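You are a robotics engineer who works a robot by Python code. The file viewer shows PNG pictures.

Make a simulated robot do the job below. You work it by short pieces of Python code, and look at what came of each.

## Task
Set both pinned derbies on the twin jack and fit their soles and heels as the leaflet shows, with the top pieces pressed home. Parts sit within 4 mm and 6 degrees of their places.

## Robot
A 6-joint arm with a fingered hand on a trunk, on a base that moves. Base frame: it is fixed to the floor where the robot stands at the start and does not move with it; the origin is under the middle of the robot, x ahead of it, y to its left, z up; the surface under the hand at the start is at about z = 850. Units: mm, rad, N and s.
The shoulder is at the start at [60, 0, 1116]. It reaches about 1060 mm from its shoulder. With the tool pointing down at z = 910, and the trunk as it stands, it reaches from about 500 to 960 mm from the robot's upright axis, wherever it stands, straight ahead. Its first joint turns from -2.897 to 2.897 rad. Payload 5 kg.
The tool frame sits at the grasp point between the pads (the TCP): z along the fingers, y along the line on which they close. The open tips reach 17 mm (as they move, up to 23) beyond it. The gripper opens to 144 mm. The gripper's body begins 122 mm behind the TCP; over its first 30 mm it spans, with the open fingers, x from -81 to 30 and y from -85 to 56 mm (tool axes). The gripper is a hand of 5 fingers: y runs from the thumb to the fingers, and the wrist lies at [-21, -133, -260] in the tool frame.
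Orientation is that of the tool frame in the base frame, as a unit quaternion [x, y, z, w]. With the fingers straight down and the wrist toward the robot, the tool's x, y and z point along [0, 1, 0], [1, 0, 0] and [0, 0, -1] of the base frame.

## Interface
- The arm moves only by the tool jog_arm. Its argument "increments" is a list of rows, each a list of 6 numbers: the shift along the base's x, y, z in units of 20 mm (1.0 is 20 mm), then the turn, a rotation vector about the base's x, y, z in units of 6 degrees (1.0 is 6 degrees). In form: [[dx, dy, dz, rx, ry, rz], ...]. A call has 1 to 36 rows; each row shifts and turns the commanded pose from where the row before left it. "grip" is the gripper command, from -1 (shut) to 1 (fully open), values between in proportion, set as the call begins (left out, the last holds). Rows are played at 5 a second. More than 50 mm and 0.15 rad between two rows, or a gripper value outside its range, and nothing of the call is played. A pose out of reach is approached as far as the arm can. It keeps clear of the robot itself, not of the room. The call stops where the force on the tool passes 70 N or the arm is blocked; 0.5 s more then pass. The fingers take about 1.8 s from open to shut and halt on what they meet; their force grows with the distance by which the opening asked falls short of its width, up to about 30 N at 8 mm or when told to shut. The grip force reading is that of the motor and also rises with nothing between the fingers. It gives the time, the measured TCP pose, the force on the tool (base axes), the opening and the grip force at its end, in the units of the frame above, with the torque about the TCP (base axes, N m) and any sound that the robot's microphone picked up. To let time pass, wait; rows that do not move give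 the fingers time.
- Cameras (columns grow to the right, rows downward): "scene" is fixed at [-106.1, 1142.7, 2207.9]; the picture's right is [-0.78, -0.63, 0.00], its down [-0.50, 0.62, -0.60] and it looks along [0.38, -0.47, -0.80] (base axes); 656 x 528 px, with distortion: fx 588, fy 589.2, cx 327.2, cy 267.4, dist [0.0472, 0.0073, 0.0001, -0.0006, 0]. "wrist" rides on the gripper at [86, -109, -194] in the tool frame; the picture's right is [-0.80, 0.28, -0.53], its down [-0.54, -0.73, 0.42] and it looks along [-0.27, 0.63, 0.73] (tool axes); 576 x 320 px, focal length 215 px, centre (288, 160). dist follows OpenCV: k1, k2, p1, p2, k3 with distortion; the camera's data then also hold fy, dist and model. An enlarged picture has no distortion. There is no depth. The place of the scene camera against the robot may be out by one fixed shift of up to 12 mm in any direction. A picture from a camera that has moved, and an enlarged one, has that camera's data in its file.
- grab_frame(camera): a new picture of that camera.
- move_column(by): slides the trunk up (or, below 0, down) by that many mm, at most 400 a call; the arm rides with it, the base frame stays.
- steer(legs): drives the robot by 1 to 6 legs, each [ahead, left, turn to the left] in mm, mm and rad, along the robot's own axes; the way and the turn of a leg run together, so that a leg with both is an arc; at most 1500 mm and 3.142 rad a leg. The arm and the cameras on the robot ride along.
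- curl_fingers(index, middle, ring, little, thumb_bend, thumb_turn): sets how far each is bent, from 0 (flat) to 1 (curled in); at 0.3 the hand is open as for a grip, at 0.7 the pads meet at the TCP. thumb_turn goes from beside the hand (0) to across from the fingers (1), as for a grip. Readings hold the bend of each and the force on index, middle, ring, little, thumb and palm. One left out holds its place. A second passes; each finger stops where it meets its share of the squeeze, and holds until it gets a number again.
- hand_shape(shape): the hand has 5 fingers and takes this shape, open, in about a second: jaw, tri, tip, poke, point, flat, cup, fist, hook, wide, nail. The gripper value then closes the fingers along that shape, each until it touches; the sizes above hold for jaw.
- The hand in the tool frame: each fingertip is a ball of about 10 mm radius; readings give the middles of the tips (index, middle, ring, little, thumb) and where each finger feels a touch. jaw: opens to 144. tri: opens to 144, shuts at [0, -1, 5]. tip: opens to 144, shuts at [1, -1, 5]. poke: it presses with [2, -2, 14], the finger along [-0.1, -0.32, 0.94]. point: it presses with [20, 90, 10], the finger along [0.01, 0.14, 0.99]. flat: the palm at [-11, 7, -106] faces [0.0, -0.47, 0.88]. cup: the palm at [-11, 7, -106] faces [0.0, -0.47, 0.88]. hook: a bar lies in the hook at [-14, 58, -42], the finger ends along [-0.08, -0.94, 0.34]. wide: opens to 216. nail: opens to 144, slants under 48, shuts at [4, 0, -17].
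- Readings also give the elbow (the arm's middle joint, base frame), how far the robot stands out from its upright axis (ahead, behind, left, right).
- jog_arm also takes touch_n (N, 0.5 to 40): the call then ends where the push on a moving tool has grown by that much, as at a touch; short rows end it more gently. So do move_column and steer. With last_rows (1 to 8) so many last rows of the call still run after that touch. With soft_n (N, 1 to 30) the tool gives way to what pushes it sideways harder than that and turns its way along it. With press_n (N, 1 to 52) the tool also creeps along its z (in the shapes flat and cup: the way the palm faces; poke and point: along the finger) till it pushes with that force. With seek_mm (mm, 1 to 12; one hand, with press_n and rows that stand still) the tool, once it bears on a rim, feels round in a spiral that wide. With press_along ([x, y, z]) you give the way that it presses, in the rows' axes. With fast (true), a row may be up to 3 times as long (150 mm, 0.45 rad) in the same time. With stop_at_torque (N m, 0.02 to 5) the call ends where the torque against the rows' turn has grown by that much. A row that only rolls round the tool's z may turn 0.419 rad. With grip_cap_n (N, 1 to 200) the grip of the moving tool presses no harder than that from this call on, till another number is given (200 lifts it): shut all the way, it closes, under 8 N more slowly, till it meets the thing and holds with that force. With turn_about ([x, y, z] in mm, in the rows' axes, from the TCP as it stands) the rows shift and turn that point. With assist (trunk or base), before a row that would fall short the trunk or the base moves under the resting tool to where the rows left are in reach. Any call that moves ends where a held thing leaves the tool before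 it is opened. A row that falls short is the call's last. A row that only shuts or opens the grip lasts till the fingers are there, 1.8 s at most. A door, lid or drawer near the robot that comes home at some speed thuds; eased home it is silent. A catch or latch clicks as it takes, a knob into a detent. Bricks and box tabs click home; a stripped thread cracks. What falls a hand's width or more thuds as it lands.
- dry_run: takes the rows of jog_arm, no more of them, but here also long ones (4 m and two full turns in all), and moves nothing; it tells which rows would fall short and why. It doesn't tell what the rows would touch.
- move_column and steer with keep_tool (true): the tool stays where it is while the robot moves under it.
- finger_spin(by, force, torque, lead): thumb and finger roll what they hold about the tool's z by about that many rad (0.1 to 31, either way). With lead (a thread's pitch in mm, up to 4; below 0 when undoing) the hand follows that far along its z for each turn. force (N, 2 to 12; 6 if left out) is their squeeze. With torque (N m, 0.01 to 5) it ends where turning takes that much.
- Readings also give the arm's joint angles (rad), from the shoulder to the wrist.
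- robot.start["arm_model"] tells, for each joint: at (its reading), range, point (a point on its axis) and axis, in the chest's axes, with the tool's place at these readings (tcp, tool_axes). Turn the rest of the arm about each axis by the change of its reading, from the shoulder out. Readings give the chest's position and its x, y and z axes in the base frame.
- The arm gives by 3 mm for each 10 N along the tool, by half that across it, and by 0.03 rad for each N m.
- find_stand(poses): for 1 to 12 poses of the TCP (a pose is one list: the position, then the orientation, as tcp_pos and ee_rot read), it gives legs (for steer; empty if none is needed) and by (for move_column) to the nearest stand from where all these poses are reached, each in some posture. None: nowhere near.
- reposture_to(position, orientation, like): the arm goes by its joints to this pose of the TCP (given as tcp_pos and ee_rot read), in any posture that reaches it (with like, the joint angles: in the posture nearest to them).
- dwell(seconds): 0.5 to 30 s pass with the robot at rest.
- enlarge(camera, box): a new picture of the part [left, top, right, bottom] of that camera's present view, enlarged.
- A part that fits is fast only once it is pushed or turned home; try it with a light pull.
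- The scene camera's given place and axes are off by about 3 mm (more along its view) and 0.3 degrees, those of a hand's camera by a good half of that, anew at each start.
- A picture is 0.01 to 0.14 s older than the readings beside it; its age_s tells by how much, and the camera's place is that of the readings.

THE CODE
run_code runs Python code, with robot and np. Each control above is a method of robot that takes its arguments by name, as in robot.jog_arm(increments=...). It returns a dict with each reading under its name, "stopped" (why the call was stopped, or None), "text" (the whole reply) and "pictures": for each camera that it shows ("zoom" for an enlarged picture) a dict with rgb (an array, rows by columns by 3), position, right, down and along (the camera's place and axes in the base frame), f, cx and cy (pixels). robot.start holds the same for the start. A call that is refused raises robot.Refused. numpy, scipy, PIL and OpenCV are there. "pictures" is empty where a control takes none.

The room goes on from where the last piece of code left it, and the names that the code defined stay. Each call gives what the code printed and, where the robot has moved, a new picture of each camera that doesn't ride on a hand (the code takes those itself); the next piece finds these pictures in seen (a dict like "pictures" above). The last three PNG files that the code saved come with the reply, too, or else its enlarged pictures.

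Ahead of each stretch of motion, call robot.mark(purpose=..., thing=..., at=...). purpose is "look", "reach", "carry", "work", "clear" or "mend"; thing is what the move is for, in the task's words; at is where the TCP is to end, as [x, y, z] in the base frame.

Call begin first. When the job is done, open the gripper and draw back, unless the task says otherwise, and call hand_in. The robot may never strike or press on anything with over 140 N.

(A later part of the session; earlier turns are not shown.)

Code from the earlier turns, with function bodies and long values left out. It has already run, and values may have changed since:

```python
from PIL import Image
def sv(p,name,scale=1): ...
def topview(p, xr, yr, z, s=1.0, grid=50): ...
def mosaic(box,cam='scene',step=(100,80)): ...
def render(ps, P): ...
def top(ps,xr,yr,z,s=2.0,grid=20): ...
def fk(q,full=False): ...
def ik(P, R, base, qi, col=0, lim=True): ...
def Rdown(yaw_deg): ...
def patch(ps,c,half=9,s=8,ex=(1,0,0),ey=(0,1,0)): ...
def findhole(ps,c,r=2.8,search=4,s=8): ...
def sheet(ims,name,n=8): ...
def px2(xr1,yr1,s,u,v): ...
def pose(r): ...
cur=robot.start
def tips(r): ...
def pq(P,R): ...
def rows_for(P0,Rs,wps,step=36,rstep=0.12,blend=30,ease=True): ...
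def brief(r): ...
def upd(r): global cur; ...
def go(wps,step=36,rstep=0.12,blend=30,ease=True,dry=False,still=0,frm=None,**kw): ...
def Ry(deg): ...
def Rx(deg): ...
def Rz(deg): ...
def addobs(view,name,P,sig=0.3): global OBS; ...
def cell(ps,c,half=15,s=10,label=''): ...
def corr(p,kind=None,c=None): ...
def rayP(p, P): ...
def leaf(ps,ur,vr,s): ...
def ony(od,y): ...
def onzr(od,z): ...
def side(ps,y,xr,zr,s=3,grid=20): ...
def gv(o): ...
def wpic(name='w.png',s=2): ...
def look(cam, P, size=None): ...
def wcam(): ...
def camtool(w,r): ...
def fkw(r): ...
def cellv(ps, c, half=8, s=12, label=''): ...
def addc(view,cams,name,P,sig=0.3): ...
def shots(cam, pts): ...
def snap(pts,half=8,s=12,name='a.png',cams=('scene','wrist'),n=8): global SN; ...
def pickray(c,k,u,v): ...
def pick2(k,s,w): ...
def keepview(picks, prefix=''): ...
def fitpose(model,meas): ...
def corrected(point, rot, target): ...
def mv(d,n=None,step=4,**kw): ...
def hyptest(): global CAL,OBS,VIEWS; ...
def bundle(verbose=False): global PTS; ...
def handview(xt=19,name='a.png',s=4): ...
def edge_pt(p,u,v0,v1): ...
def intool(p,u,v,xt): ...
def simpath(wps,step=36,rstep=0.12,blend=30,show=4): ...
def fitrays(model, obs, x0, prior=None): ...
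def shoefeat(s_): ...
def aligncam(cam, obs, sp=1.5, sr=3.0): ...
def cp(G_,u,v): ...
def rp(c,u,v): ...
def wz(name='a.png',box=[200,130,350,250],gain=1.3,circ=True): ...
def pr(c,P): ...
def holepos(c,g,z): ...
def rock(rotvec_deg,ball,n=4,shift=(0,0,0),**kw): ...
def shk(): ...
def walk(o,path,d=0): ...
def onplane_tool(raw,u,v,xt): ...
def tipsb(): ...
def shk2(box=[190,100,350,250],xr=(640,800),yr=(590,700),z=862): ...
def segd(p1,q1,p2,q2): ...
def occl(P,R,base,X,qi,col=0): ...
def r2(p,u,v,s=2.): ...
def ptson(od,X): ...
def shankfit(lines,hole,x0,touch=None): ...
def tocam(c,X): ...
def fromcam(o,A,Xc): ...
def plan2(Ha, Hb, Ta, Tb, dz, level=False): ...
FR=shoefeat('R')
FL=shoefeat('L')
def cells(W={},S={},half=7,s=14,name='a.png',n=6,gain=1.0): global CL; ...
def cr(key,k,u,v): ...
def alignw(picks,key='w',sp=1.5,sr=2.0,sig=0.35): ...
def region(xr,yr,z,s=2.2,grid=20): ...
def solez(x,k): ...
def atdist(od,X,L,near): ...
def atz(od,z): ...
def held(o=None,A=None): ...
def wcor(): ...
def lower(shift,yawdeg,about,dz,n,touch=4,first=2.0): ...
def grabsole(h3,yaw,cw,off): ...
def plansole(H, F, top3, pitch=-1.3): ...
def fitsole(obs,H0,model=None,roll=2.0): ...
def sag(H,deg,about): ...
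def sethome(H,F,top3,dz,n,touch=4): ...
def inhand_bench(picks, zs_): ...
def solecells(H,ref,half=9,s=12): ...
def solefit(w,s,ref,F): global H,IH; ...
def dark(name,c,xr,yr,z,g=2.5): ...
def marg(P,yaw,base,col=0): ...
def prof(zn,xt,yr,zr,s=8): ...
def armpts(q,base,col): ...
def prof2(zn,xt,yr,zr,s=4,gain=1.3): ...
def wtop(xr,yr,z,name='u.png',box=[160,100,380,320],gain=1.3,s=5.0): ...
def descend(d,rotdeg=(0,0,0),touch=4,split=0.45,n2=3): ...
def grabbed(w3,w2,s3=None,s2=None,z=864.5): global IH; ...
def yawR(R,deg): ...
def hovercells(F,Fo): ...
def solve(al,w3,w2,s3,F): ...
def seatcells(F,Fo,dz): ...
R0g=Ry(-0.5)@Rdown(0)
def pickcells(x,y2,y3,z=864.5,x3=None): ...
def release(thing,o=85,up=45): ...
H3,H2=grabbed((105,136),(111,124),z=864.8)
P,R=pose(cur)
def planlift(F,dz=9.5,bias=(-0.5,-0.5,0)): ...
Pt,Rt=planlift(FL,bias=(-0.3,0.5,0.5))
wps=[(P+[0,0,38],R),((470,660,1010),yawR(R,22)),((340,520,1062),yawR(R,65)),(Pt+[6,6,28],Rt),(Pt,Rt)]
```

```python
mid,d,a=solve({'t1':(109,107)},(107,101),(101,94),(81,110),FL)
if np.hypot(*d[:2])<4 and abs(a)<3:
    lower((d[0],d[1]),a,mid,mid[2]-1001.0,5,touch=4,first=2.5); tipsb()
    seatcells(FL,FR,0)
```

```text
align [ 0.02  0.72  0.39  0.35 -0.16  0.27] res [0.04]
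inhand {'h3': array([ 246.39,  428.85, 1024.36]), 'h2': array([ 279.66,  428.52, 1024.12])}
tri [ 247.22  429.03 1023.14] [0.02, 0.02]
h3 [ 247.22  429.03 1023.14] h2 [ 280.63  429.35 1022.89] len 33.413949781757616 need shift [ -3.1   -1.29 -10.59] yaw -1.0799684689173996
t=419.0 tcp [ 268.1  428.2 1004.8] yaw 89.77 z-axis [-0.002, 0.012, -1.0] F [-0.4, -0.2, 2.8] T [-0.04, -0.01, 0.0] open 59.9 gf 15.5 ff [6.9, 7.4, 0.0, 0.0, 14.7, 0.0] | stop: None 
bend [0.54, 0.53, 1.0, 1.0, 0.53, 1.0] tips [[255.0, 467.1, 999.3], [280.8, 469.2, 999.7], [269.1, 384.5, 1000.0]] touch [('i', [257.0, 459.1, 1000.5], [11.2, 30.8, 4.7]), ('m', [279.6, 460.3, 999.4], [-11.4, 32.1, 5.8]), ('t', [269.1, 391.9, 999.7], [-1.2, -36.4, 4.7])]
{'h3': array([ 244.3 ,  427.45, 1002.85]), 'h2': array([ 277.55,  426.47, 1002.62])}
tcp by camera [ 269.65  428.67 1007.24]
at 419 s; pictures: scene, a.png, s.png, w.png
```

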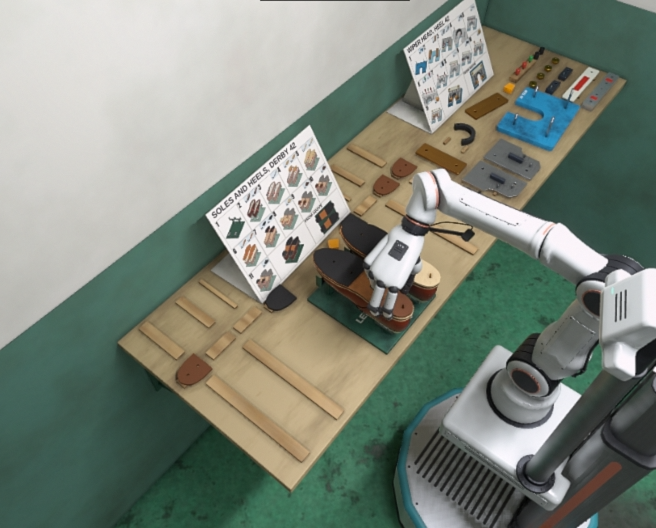

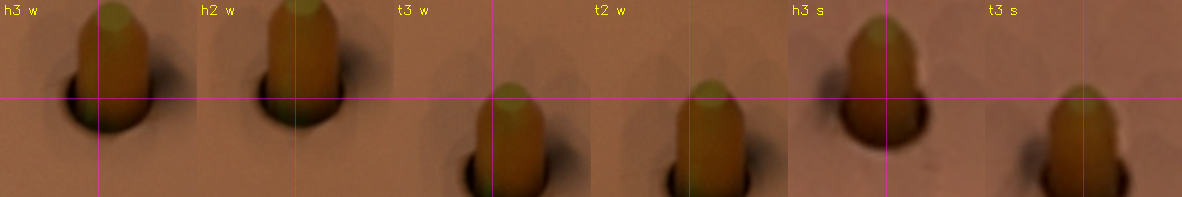

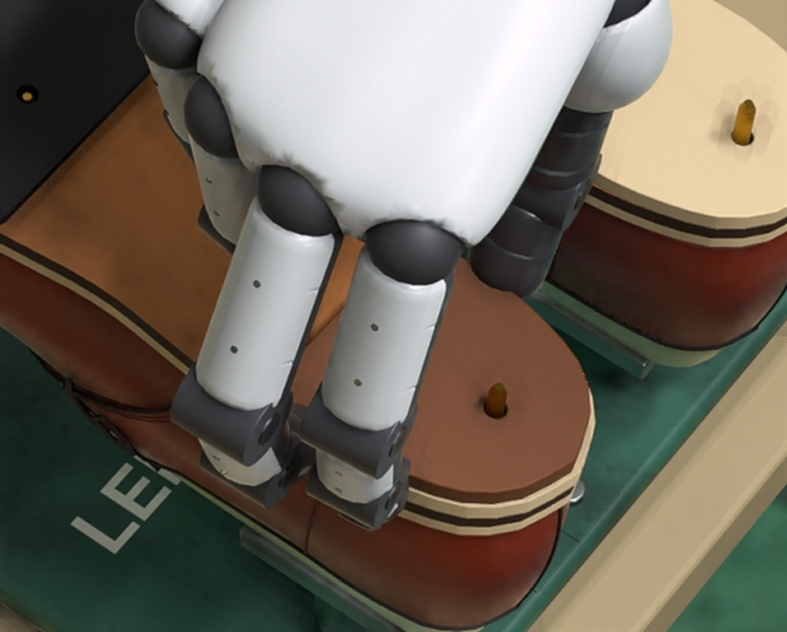

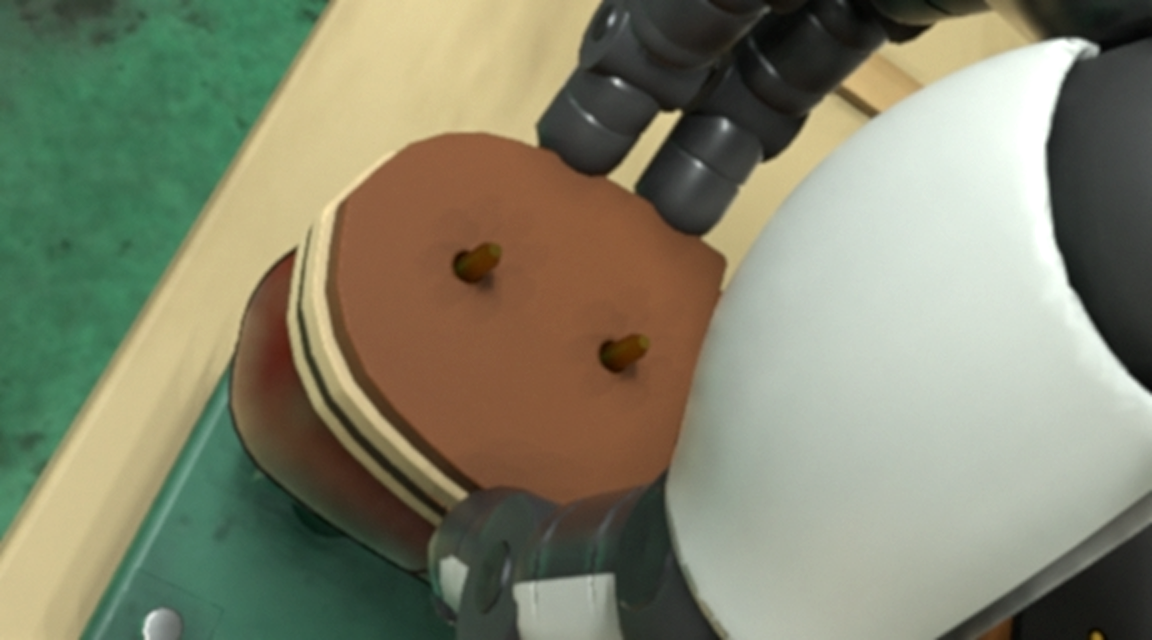

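```python
P,R=release('first brown lift on the left shoe')
wps=[(P+[0,0,46],R),((310,310,1064),Rdown(72)),((420,140,1030),Rdown(35)),((575,-5,945),R0g),((588,-11,900),R0g)]
robot.mark(purpose='reach',thing='first brown lift for the right shoe',at=[588,-11,868])
go(wps,step=38,rstep=0.12,still=1); tipsb()
Pc=wtop((520,680),(-70,70),864.5,box=[160,90,380,320],s=4.5)
sv(look('scene',FL['t2']-[0,50,0],1.0),'s.png',1.2)
```

```text
t=420.7 tcp [ 269.4  428.3 1004.9] yaw 89.77 z-axis [-0.002, 0.012, -1.0] F [0.1, -0.3, 0.3] T [0.02, -0.01, 0.01] open 85.0 gf 0.1 ff [0.0, 0.0, 0.0, 0.0, 0.0, 0.0] | stop: None 
t=425.5 tcp [588.2 -10.3 900.3] yaw 0.00 z-axis [0.003, -0.003, -1.0] F [-0.3, 0.6, -0.3] T [-0.02, -0.02, 0.0] open 84.9 gf 0.1 ff [0.0, 0.0, 0.0, 0.1, 0.1, 0.0] | stop: None 
bend [0.46, 0.47, 0.95, 0.96, 0.46, 0.99] tips [[641.0, 3.9, 894.6], [640.2, -23.2, 894.7], [533.9, -10.4, 896.6]] touch []
tcp by camera [588.25  -9.05 899.15]
at 426 s; pictures: scene, u.png, s.png
```

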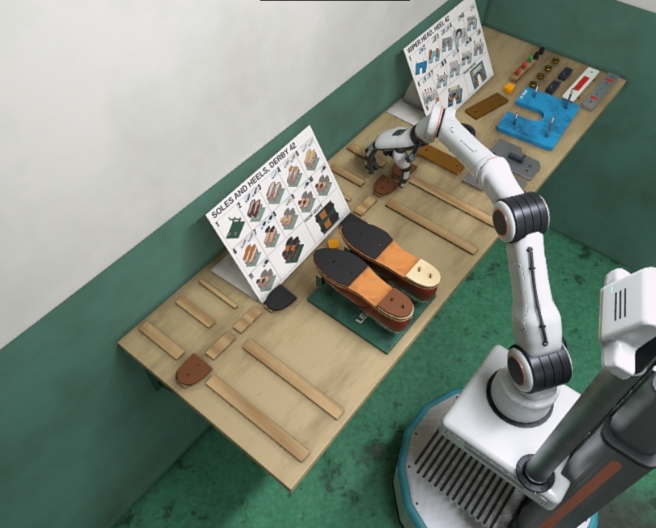

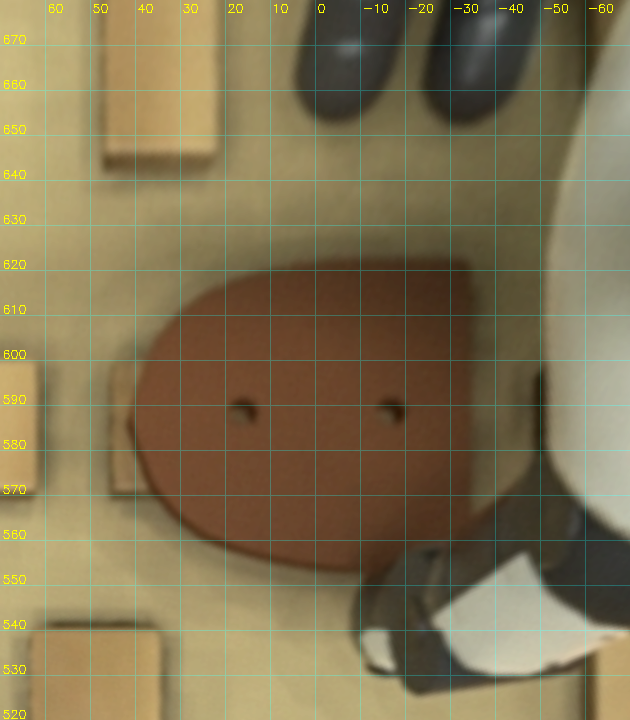

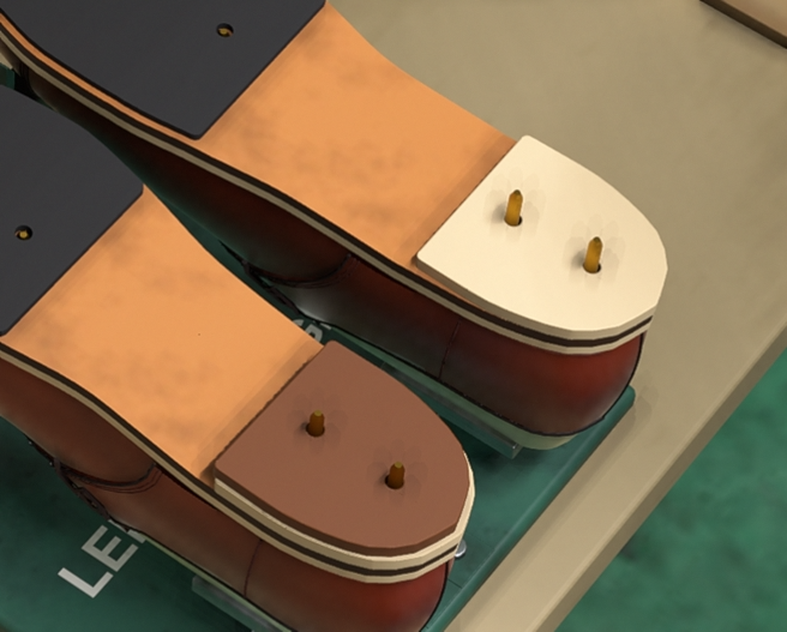

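```python
descend((0.5,-0.8,-30.8),(0,-0.3,0)); tipsb()
upd(robot.jog_arm(increments=[[0]*6]*4,grip=gv(47),grip_cap_n=15)); tipsb()
c,Pc=pickcells(586,-16.5,16.5,x3=587)
```

```text
t=427.2 tcp [588.2 -11.1 869.4] yaw 0.00 z-axis [0.014, -0.003, -1.0] F [-0.3, -0.2, 0.0] T [0.0, -0.04, -0.02] open 84.9 gf 0.2 ff [0.0, 0.0, 0.1, 0.1, 0.0, 0.0] | stop: None 
bend [0.46, 0.47, 0.95, 0.96, 0.46, 0.99] tips [[641.1, 3.1, 864.3], [640.3, -24.0, 864.4], [534.0, -11.2, 865.1]] touch []
t=429.1 tcp [588.4 -11.  869.7] yaw 0.00 z-axis [0.014, -0.003, -1.0] F [-1.2, -0.7, 1.3] T [0.0, -0.03, 0.03] open 61.3 gf 14.9 ff [7.2, 7.5, 0.0, 0.0, 14.3, 0.0] | stop: None 
bend [0.53, 0.53, 1.0, 1.0, 0.52, 1.0] tips [[629.2, 1.3, 863.9], [629.1, -23.3, 863.9], [545.3, -11.2, 864.4]] touch [('i', [622.2, 0.4, 863.8], [11.4, 33.7, 6.3]), ('m', [621.7, -22.7, 864.8], [-11.7, 33.2, 5.4]), ('t', [552.9, -11.0, 864.9], [0.0, -35.6, 4.3])]
tcp by camera [588.43  -9.75 870.2 ]
at 429 s; pictures: scene, a.png, w.png
```

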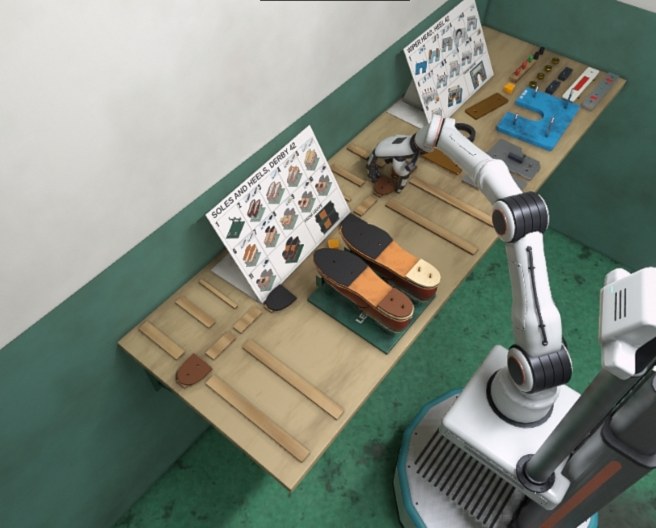

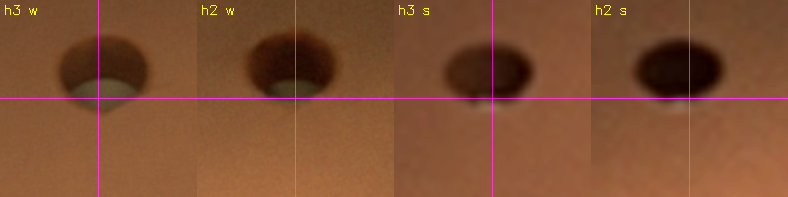

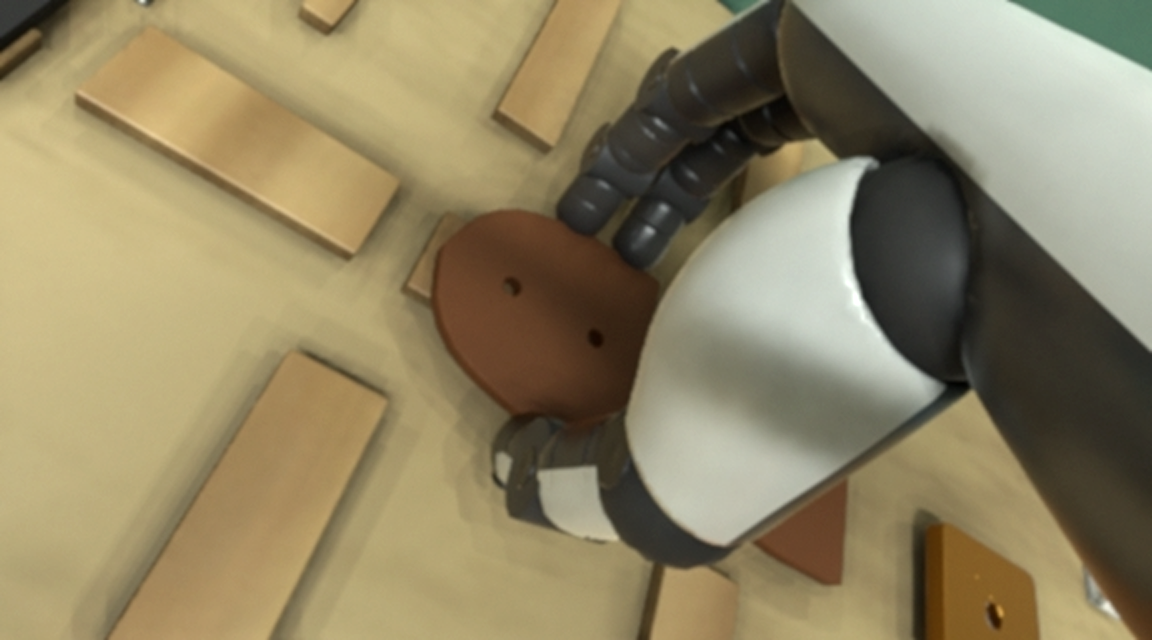

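```python
H3,H2=grabbed((104,73),(95,66),(95,73),(89,70),z=865.3)
P,R=pose(cur)
Pt,Rt=planlift(FR,bias=(-1.5,-0.8,0.3)); print(Pt,np.degrees(np.arctan2(Rt[1,1],Rt[0,1])))
wps=[(P+[0,0,38],R),((460,90,1000),yawR(R,25)),((340,230,1062),yawR(R,65)),(Pt+[6,-6,28],Rt),(Pt,Rt)]
robot.mark(purpose='carry',thing='first brown lift for the right shoe',at=[float(x) for x in (Pt-[0,0,22]).round(1)])
go(wps,step=34,rstep=0.12,still=2); tipsb()
hovercells(FR,FL)
```

```text
tri (array([587.89,  15.52, 865.78]), [0.05, 0.05])
tri (array([587.4 , -17.47, 865.89]), [0.11, 0.11])
[588.22  15.36 865.3 ] [587.86 -17.78 865.3 ] 33.150591800275734
[ 268.43  306.78 1027.08] 91.01840106810731
t=434.3 tcp [ 268.8  307.1 1024.2] yaw 90.69 z-axis [0.006, 0.016, -1.0] F [-0.3, 0.0, 0.3] T [-0.02, 0.01, -0.01] open 61.2 gf 15.1 ff [6.7, 7.4, 0.0, 0.0, 14.2, 0.0] | stop: None 
bend [0.53, 0.53, 1.0, 1.0, 0.52, 1.0] tips [[256.0, 347.7, 1018.5], [280.6, 347.9, 1018.5], [269.5, 264.0, 1018.8]] touch [('i', [258.0, 340.1, 1018.6], [10.4, 33.0, 6.1]), ('m', [280.7, 340.7, 1019.1], [-12.3, 33.4, 5.7]), ('t', [269.5, 271.9, 1019.9], [-0.3, -35.3, 3.7])]
{'h3': array([ 243.82,  305.97, 1020.31]), 'h2': array([ 276.97,  306.04, 1020.34])}
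at 434 s; pictures: scene, a.png, w.png, s.png
```

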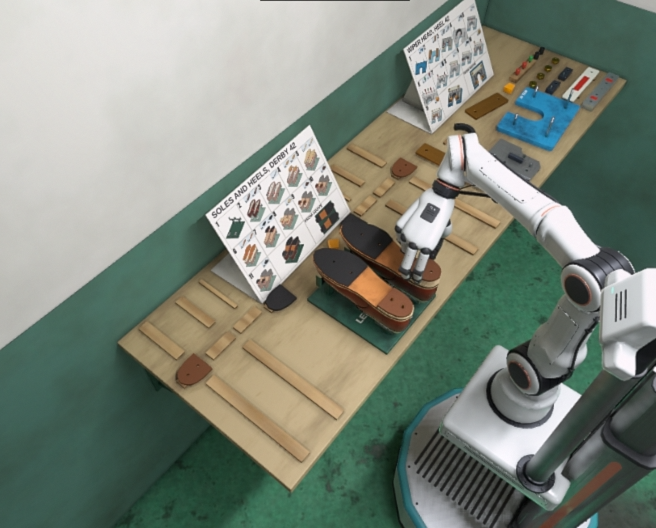

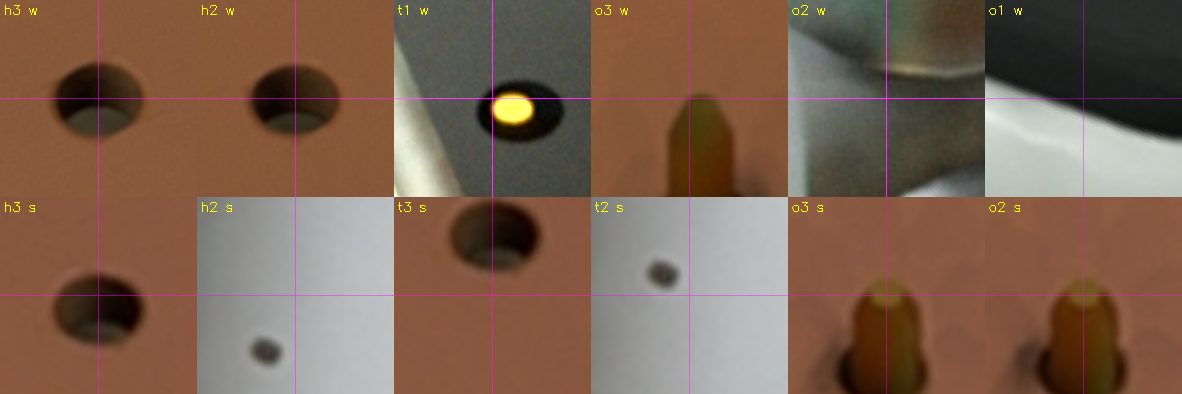

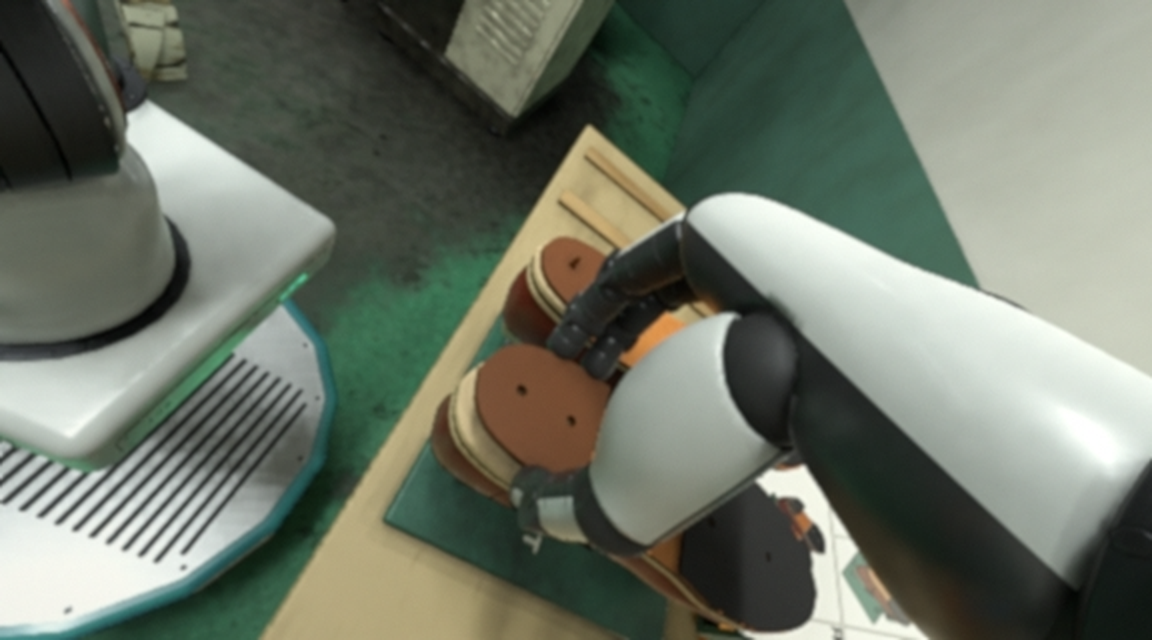

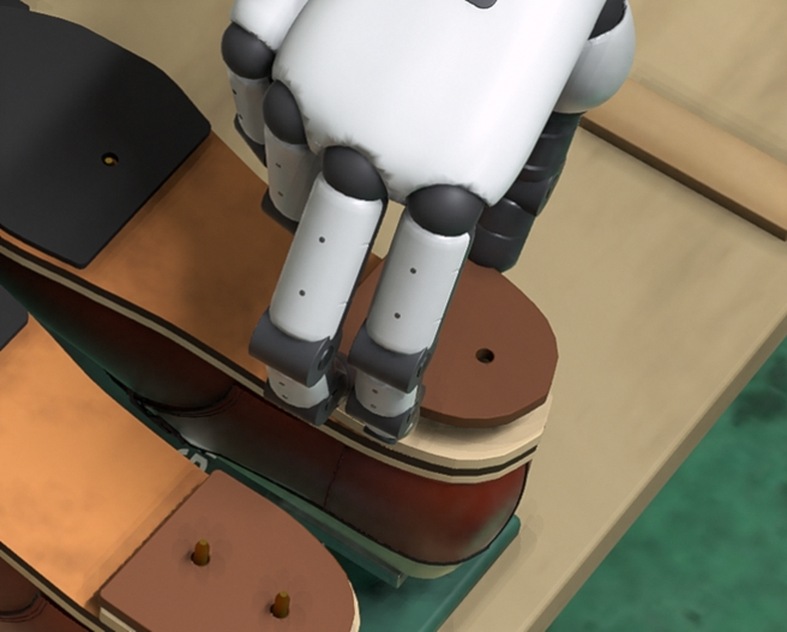

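```python
mid,d,a=solve({'t1':(119,108),'o3':(110,103)},(98,100),(98,100),(99,113),FR)
if np.hypot(*d[:2])<2 and abs(a)<3:
    lower((d[0],d[1]),a,mid,mid[2]-1001.7,5,touch=4,first=1.5); tipsb()
    seatcells(FR,FL,0)
```

```text
align [-0.33  1.07  0.07 -0.39 -1.03  1.75] res [0.32 0.29]
inhand {'h3': array([ 243.49,  307.07, 1020.4 ]), 'h2': array([ 276.64,  307.19, 1020.46])}
tri [ 243.39  307.05 1020.13] [0.1, 0.1]
h3 [ 243.39  307.05 1020.13] h2 [ 276.55  307.19 1020.2 ] len 33.16193253967607 need shift [ 0.18 -0.07 -7.29] yaw 0.16198144616056404
t=435.8 tcp [ 269.4  307.4 1007.7] yaw 90.69 z-axis [0.004, 0.016, -1.0] F [-1.1, -0.1, 0.1] T [0.01, 0.01, 0.0] open 60.5 gf 14.6 ff [6.4, 7.4, 0.0, 0.1, 14.4, 0.0] | stop: None 
bend [0.54, 0.53, 1.0, 1.0, 0.52, 1.0] tips [[256.6, 345.7, 1002.8], [282.2, 347.2, 1003.8], [269.9, 263.1, 1002.4]] touch [('i', [257.2, 339.3, 1003.7], [11.8, 32.0, 4.5]), ('m', [282.1, 341.3, 1002.1], [-13.1, 33.7, 6.2]), ('t', [271.7, 272.0, 1002.3], [-1.9, -35.5, 4.8])]
{'h3': array([ 243.7 ,  306.57, 1003.24]), 'h2': array([ 276.85,  306.7 , 1003.23])}
tcp by camera [ 269.34  307.21 1008.41]
at 436 s; pictures: scene, a.png, s.png, w.png
```

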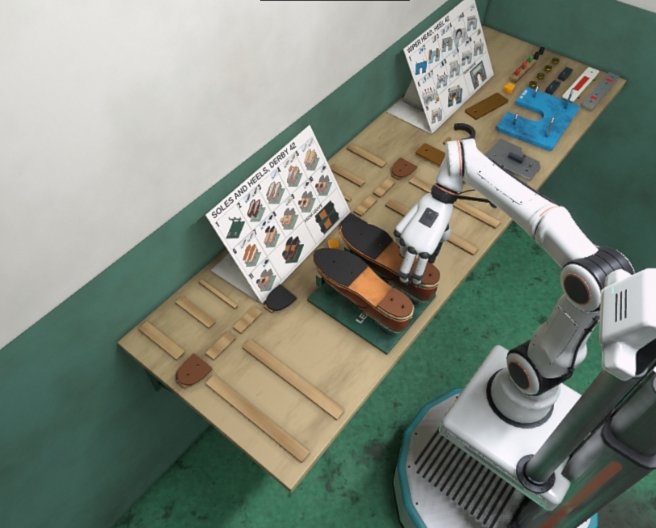

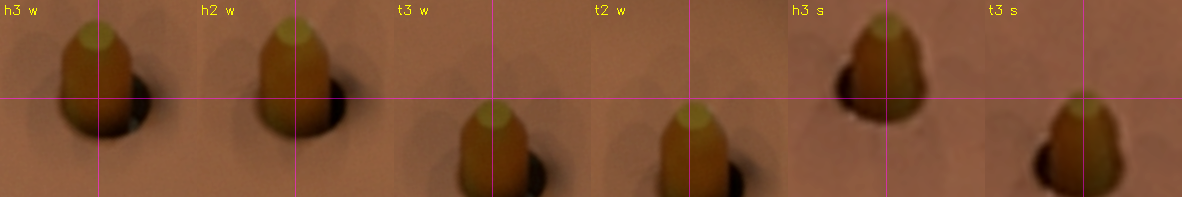

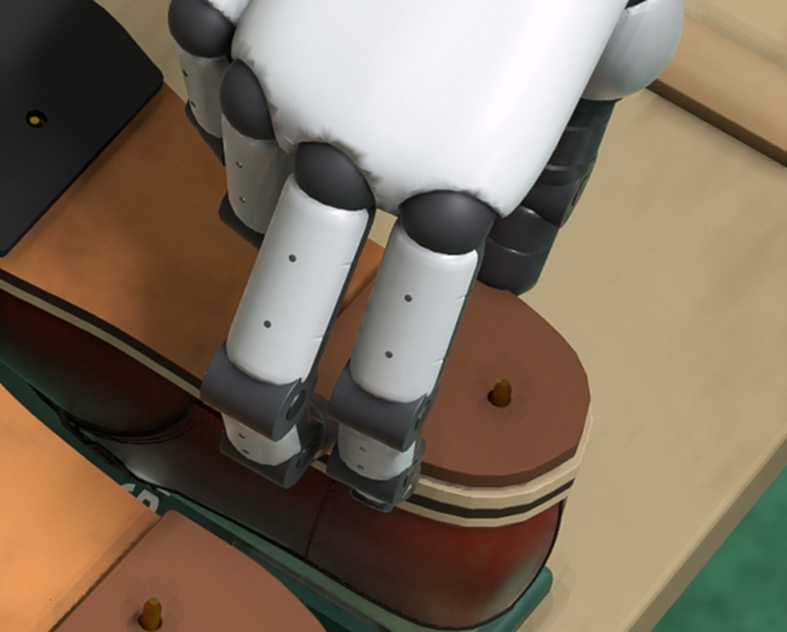

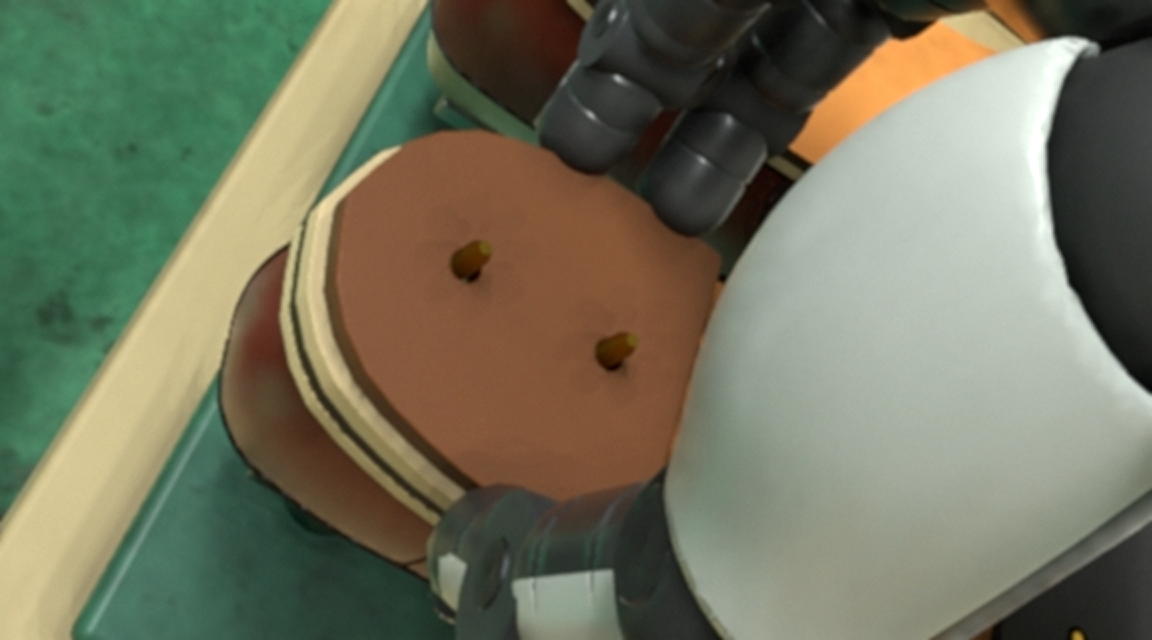

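```python
Image.fromarray(region((480,820),(-400,-40),855,s=2.4,grid=20)).save('t.png')
```

```text
at 436 s; pictures: t.png
```

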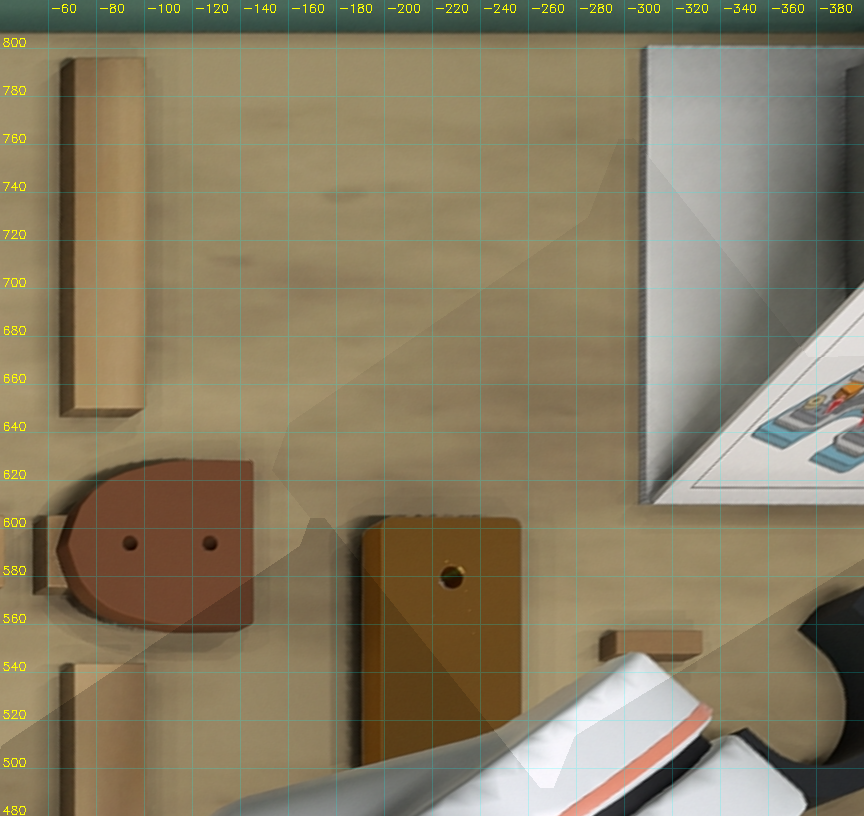

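```python
P,R=pose(cur)
robot.mark(purpose='clear',thing='first brown lift on the right shoe',at=[269,307,1052])
upd(robot.jog_arm(increments=[[0,0,-1.5/20,0,0,0],[0]*6],grip=gv(85))); P,R=pose(cur)
wps=[(P+[0,0,44],R),((320,210,1050),Rdown(68)),((450,20,1000),Rdown(25)),((575,-105,942),R0g),((587.5,-113,900),R0g)]
robot.mark(purpose='reach',thing='second brown lift for the right shoe',at=[588,-113,868])
go(wps,step=38,rstep=0.12,still=1); tipsb()
Pc=wtop((520,680),(-170,-30),864.5,box=[160,90,380,320],s=4.5)
sv(look('scene',FL['t2']-[0,50,0],1.0),'s.png',1.2)
```

```text
t=436.6 tcp [ 269.5  306.9 1007.2] yaw 90.69 z-axis [0.006, 0.016, -1.0] F [-0.4, -0.2, 0.3] T [0.0, 0.0, -0.01] open 67.5 gf 0.0 ff [0.0, 0.0, 0.0, 0.1, 0.0, 0.0] | stop: None 
t=441.8 tcp [ 585.2 -112.3  898.3] yaw 0.16 z-axis [0.003, 0.0, -1.0] F [-0.2, -0.1, -0.9] T [-0.01, -0.01, 0.0] open 85.3 gf 0.1 ff [0.0, 0.0, 0.0, 0.0, 0.0, 0.2] | stop: None 
bend [0.47, 0.47, 0.95, 0.96, 0.46, 1.0] tips [[637.4, -100.5, 893.2], [636.7, -125.3, 893.7], [531.5, -112.1, 892.1]] touch []
tcp by camera [ 585.69 -112.29  900.41]
at 442 s; pictures: scene, u.png, s.png
```

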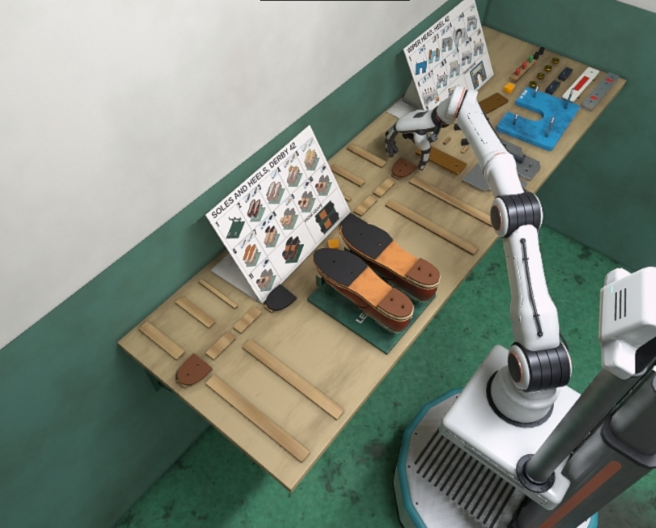

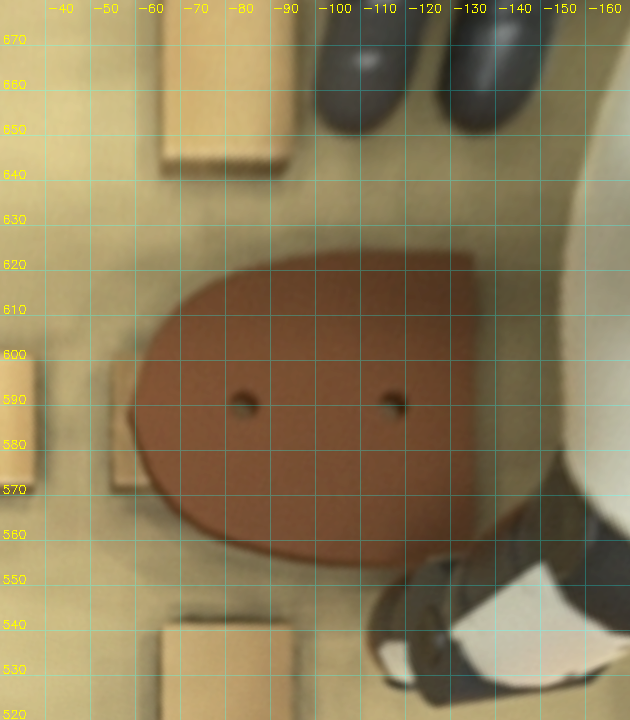

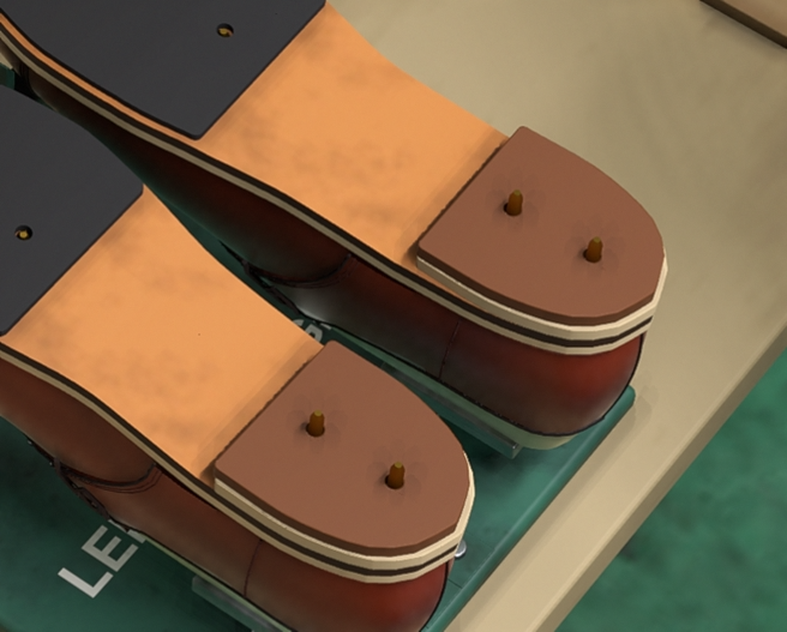

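```python
descend((1.0,-0.2,-30.7),(0,-0.2,0)); tipsb()
upd(robot.jog_arm(increments=[[2/20,0,0,0,0,0]]+[[0]*6]*3,grip=gv(47),grip_cap_n=15)); tipsb()
c,Pc=pickcells(587.5,-117.2,-84.1,x3=587.5,z=865.2)
```

```text
t=443.5 tcp [ 587.5 -114.7  869.3] yaw 0.16 z-axis [0.003, 0.003, -1.0] F [-0.6, 0.4, 0.4] T [-0.02, 0.0, -0.02] open 85.3 gf 0.0 ff [0.1, 0.0, 0.0, 0.0, 0.0, 0.0] | stop: None 
bend [0.47, 0.47, 0.95, 0.96, 0.46, 1.0] tips [[639.7, -102.8, 864.3], [639.0, -127.6, 864.7], [533.8, -114.4, 863.1]] touch []
t=444.7 tcp [ 589.9 -114.   868.1] yaw 0.16 z-axis [0.003, 0.0, -1.0] F [-0.5, -0.4, -0.1] T [-0.03, 0.01, -0.03] open 62.5 gf 15.0 ff [6.0, 6.0, 0.0, 0.0, 12.1, 0.0] | stop: None 
bend [0.53, 0.53, 0.97, 0.99, 0.53, 1.0] tips [[630.7, -101.7, 862.0], [631.4, -127.1, 862.8], [546.8, -114.4, 863.9]] touch [('i', [622.3, -102.6, 862.0], [11.3, 32.4, 6.2]), ('m', [623.2, -126.9, 863.0], [-13.0, 33.2, 5.2]), ('t', [554.6, -115.3, 863.3], [-1.2, -35.3, 4.7])]
tcp by camera [ 590.49 -112.79  869.11]
at 445 s; pictures: scene, a.png, w.png
```

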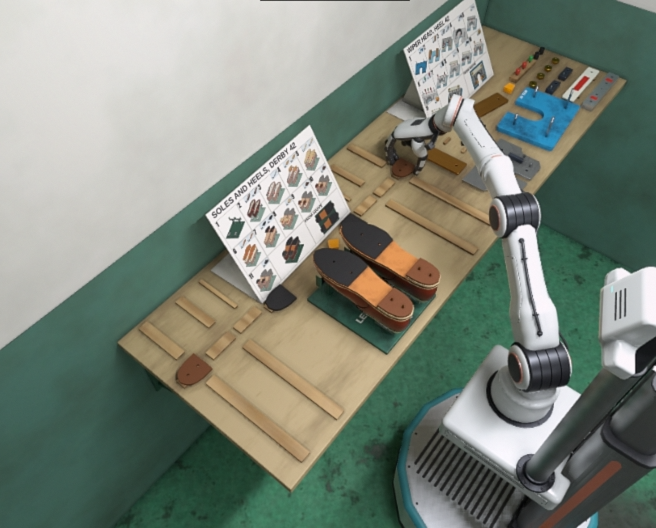

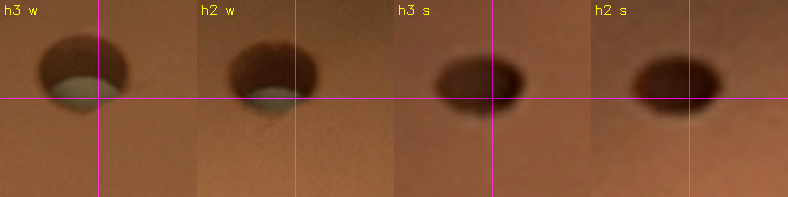

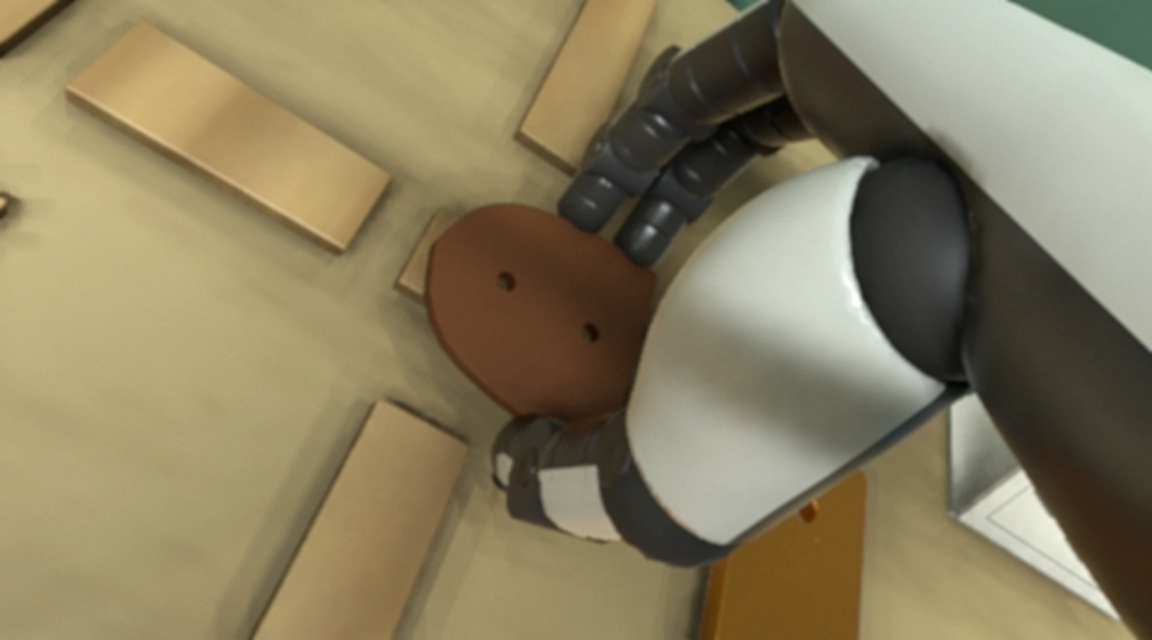

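```python
H3,H2=grabbed((84,73),(77,77),(86,85),(87,86),z=865.3)
P,R=pose(cur)
Pt,Rt=planlift(FR,dz=10.5,bias=(-0.8,-0.3,0.3)); print(Pt,np.degrees(np.arctan2(Rt[1,1],Rt[0,1])))
wps=[(P+[0,0,38],R),((460,30,995),yawR(R,25)),((330,215,1060),yawR(R,68)),(Pt+[6,-6,26],Rt),(Pt,Rt)]
robot.mark(purpose='carry',thing='second brown lift for the right shoe',at=[float(x) for x in (Pt-[0,0,16]).round(1)])
go(wps,step=36,rstep=0.12,still=2); tipsb()
hovercells(FR,FL)
```

```text
tri (array([588.58, -83.7 , 866.67]), [0.38, 0.38])
tri (array([ 588.18, -116.12,  867.36]), [0.45, 0.45])
[589.77 -84.15 865.3 ] [ 589.82 -117.17  865.3 ] 33.02424820272579
[ 272.68  306.92 1026.48] 90.46948308025588
t=449.7 tcp [ 270.5  306.  1027.5] yaw 90.57 z-axis [-0.004, 0.01, -1.0] F [-0.6, -0.4, 0.4] T [0.04, 0.0, -0.01] open 60.9 gf 15.5 ff [7.2, 7.5, 0.0, 0.0, 14.6, 0.0] | stop: None 
bend [0.53, 0.53, 1.0, 1.0, 0.53, 1.0] tips [[258.9, 345.5, 1022.3], [282.2, 346.8, 1021.5], [270.6, 262.6, 1022.9]] touch [('i', [259.3, 337.7, 1022.6], [10.9, 31.8, 5.3]), ('m', [282.7, 339.0, 1021.6], [-12.6, 32.8, 6.2]), ('t', [272.1, 270.0, 1023.2], [-1.3, -36.1, 3.9])]
{'h3': array([ 243.94,  304.59, 1023.83]), 'h2': array([ 276.96,  304.8 , 1023.73])}
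at 450 s; pictures: scene, a.png, w.png, s.png
```

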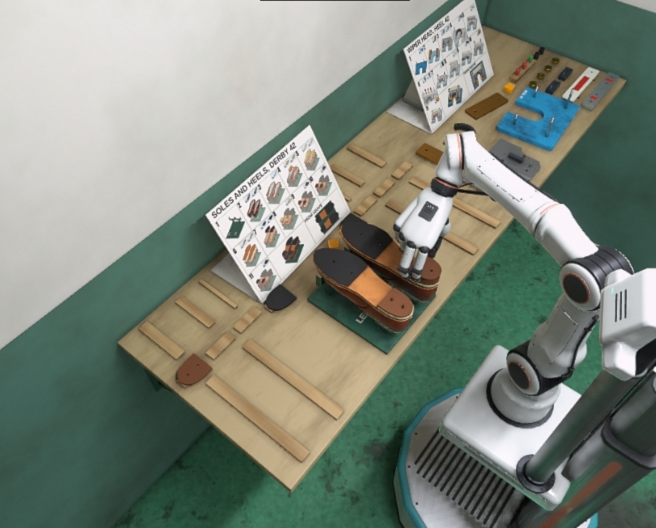

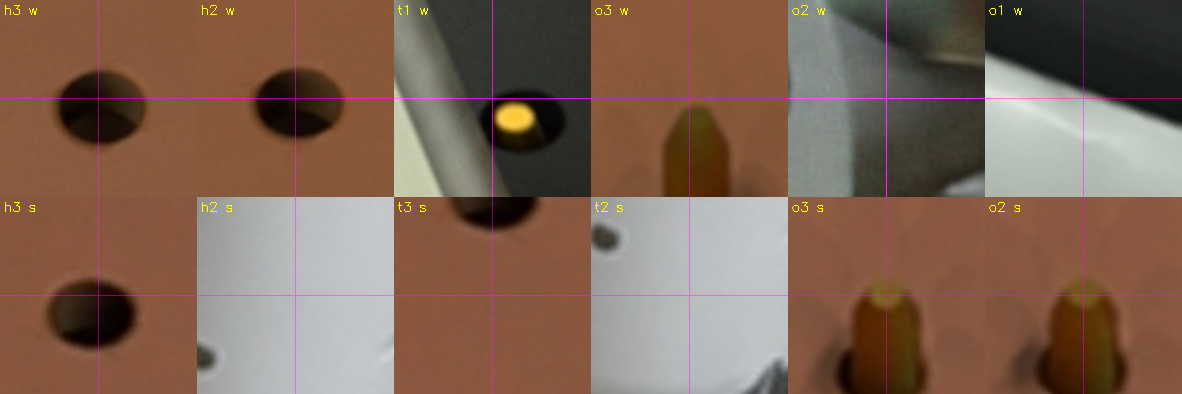

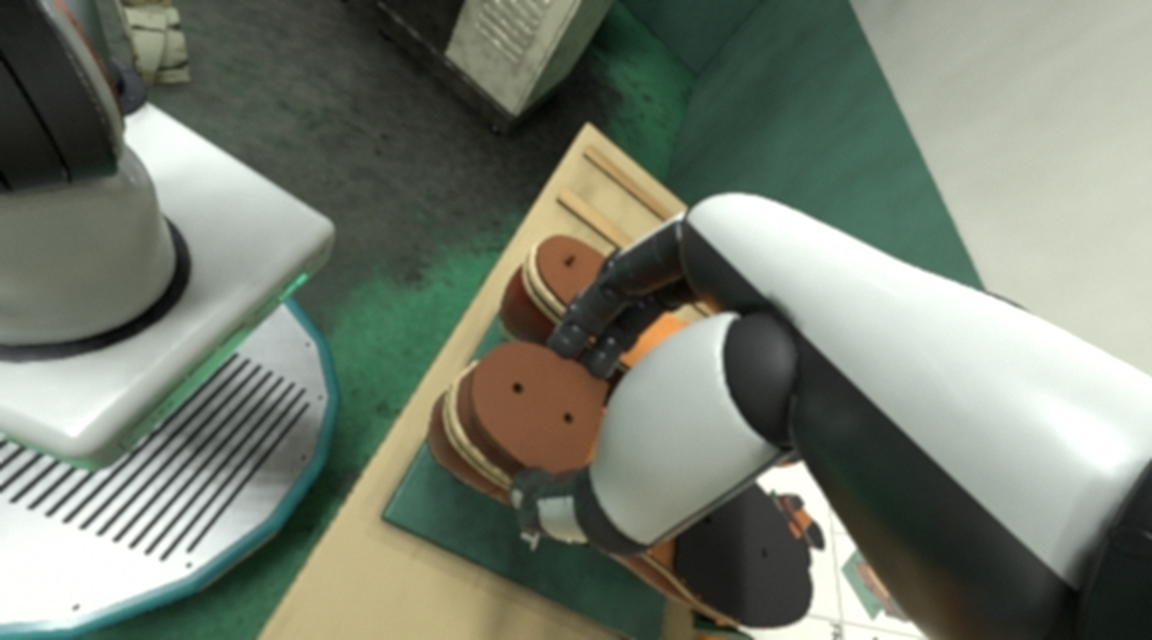

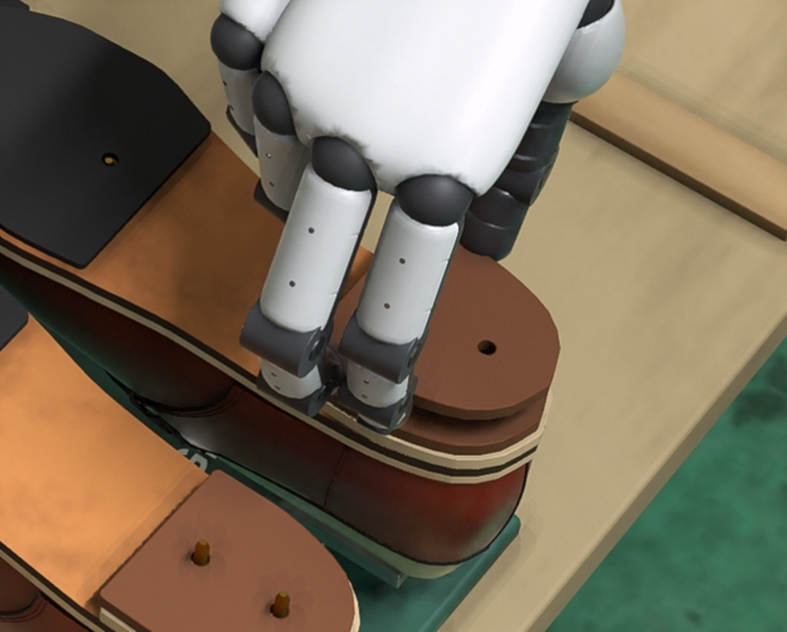

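```python
mid,d,a=solve({'t1':(121,117),'o3':(105,114)},(102,107),(102,103),(92,117),FR)
if np.hypot(*d[:2])<3 and abs(a)<3:
    lower((d[0],d[1]),a,mid,mid[2]-1007.3,4,touch=4,first=2.5); tipsb()
    seatcells(FR,FL,0)
```

```text
align [ 0.02  1.42  0.47  0.04 -1.03  1.49] res [0.28 0.22]
inhand {'h3': array([ 244.  ,  306.1 , 1024.36]), 'h2': array([ 277.02,  306.36, 1024.29])}
tri [ 244.05  305.89 1023.24] [0.18, 0.18]
h3 [ 244.05  305.89 1023.24] h2 [ 277.29  306.43 1023.17] len 33.246507720006726 need shift [ -0.52   0.89 -10.32] yaw -0.5375731115406474
t=451.1 tcp [ 272.1  309.3 1011.9] yaw 90.11 z-axis [-0.006, 0.008, -1.0] F [-0.2, -0.7, 1.3] T [0.04, -0.03, 0.01] open 60.9 gf 14.3 ff [7.1, 7.4, 0.1, 0.0, 15.0, 0.1] | stop: None 
bend [0.53, 0.53, 1.0, 1.0, 0.53, 1.0] tips [[260.8, 348.9, 1006.7], [283.9, 349.4, 1005.8], [271.9, 265.9, 1007.4]] touch [('i', [261.2, 341.1, 1006.3], [10.8, 31.8, 5.9]), ('m', [284.3, 343.1, 1006.1], [-12.3, 33.7, 6.0]), ('t', [273.3, 273.2, 1007.5], [-1.2, -36.1, 4.1])]
{'h3': array([ 244.31,  309.02, 1009.01]), 'h2': array([ 277.33,  308.88, 1008.87])}
tcp by camera [ 272.02  309.32 1012.16]
at 451 s; pictures: scene, a.png, s.png, w.png
```

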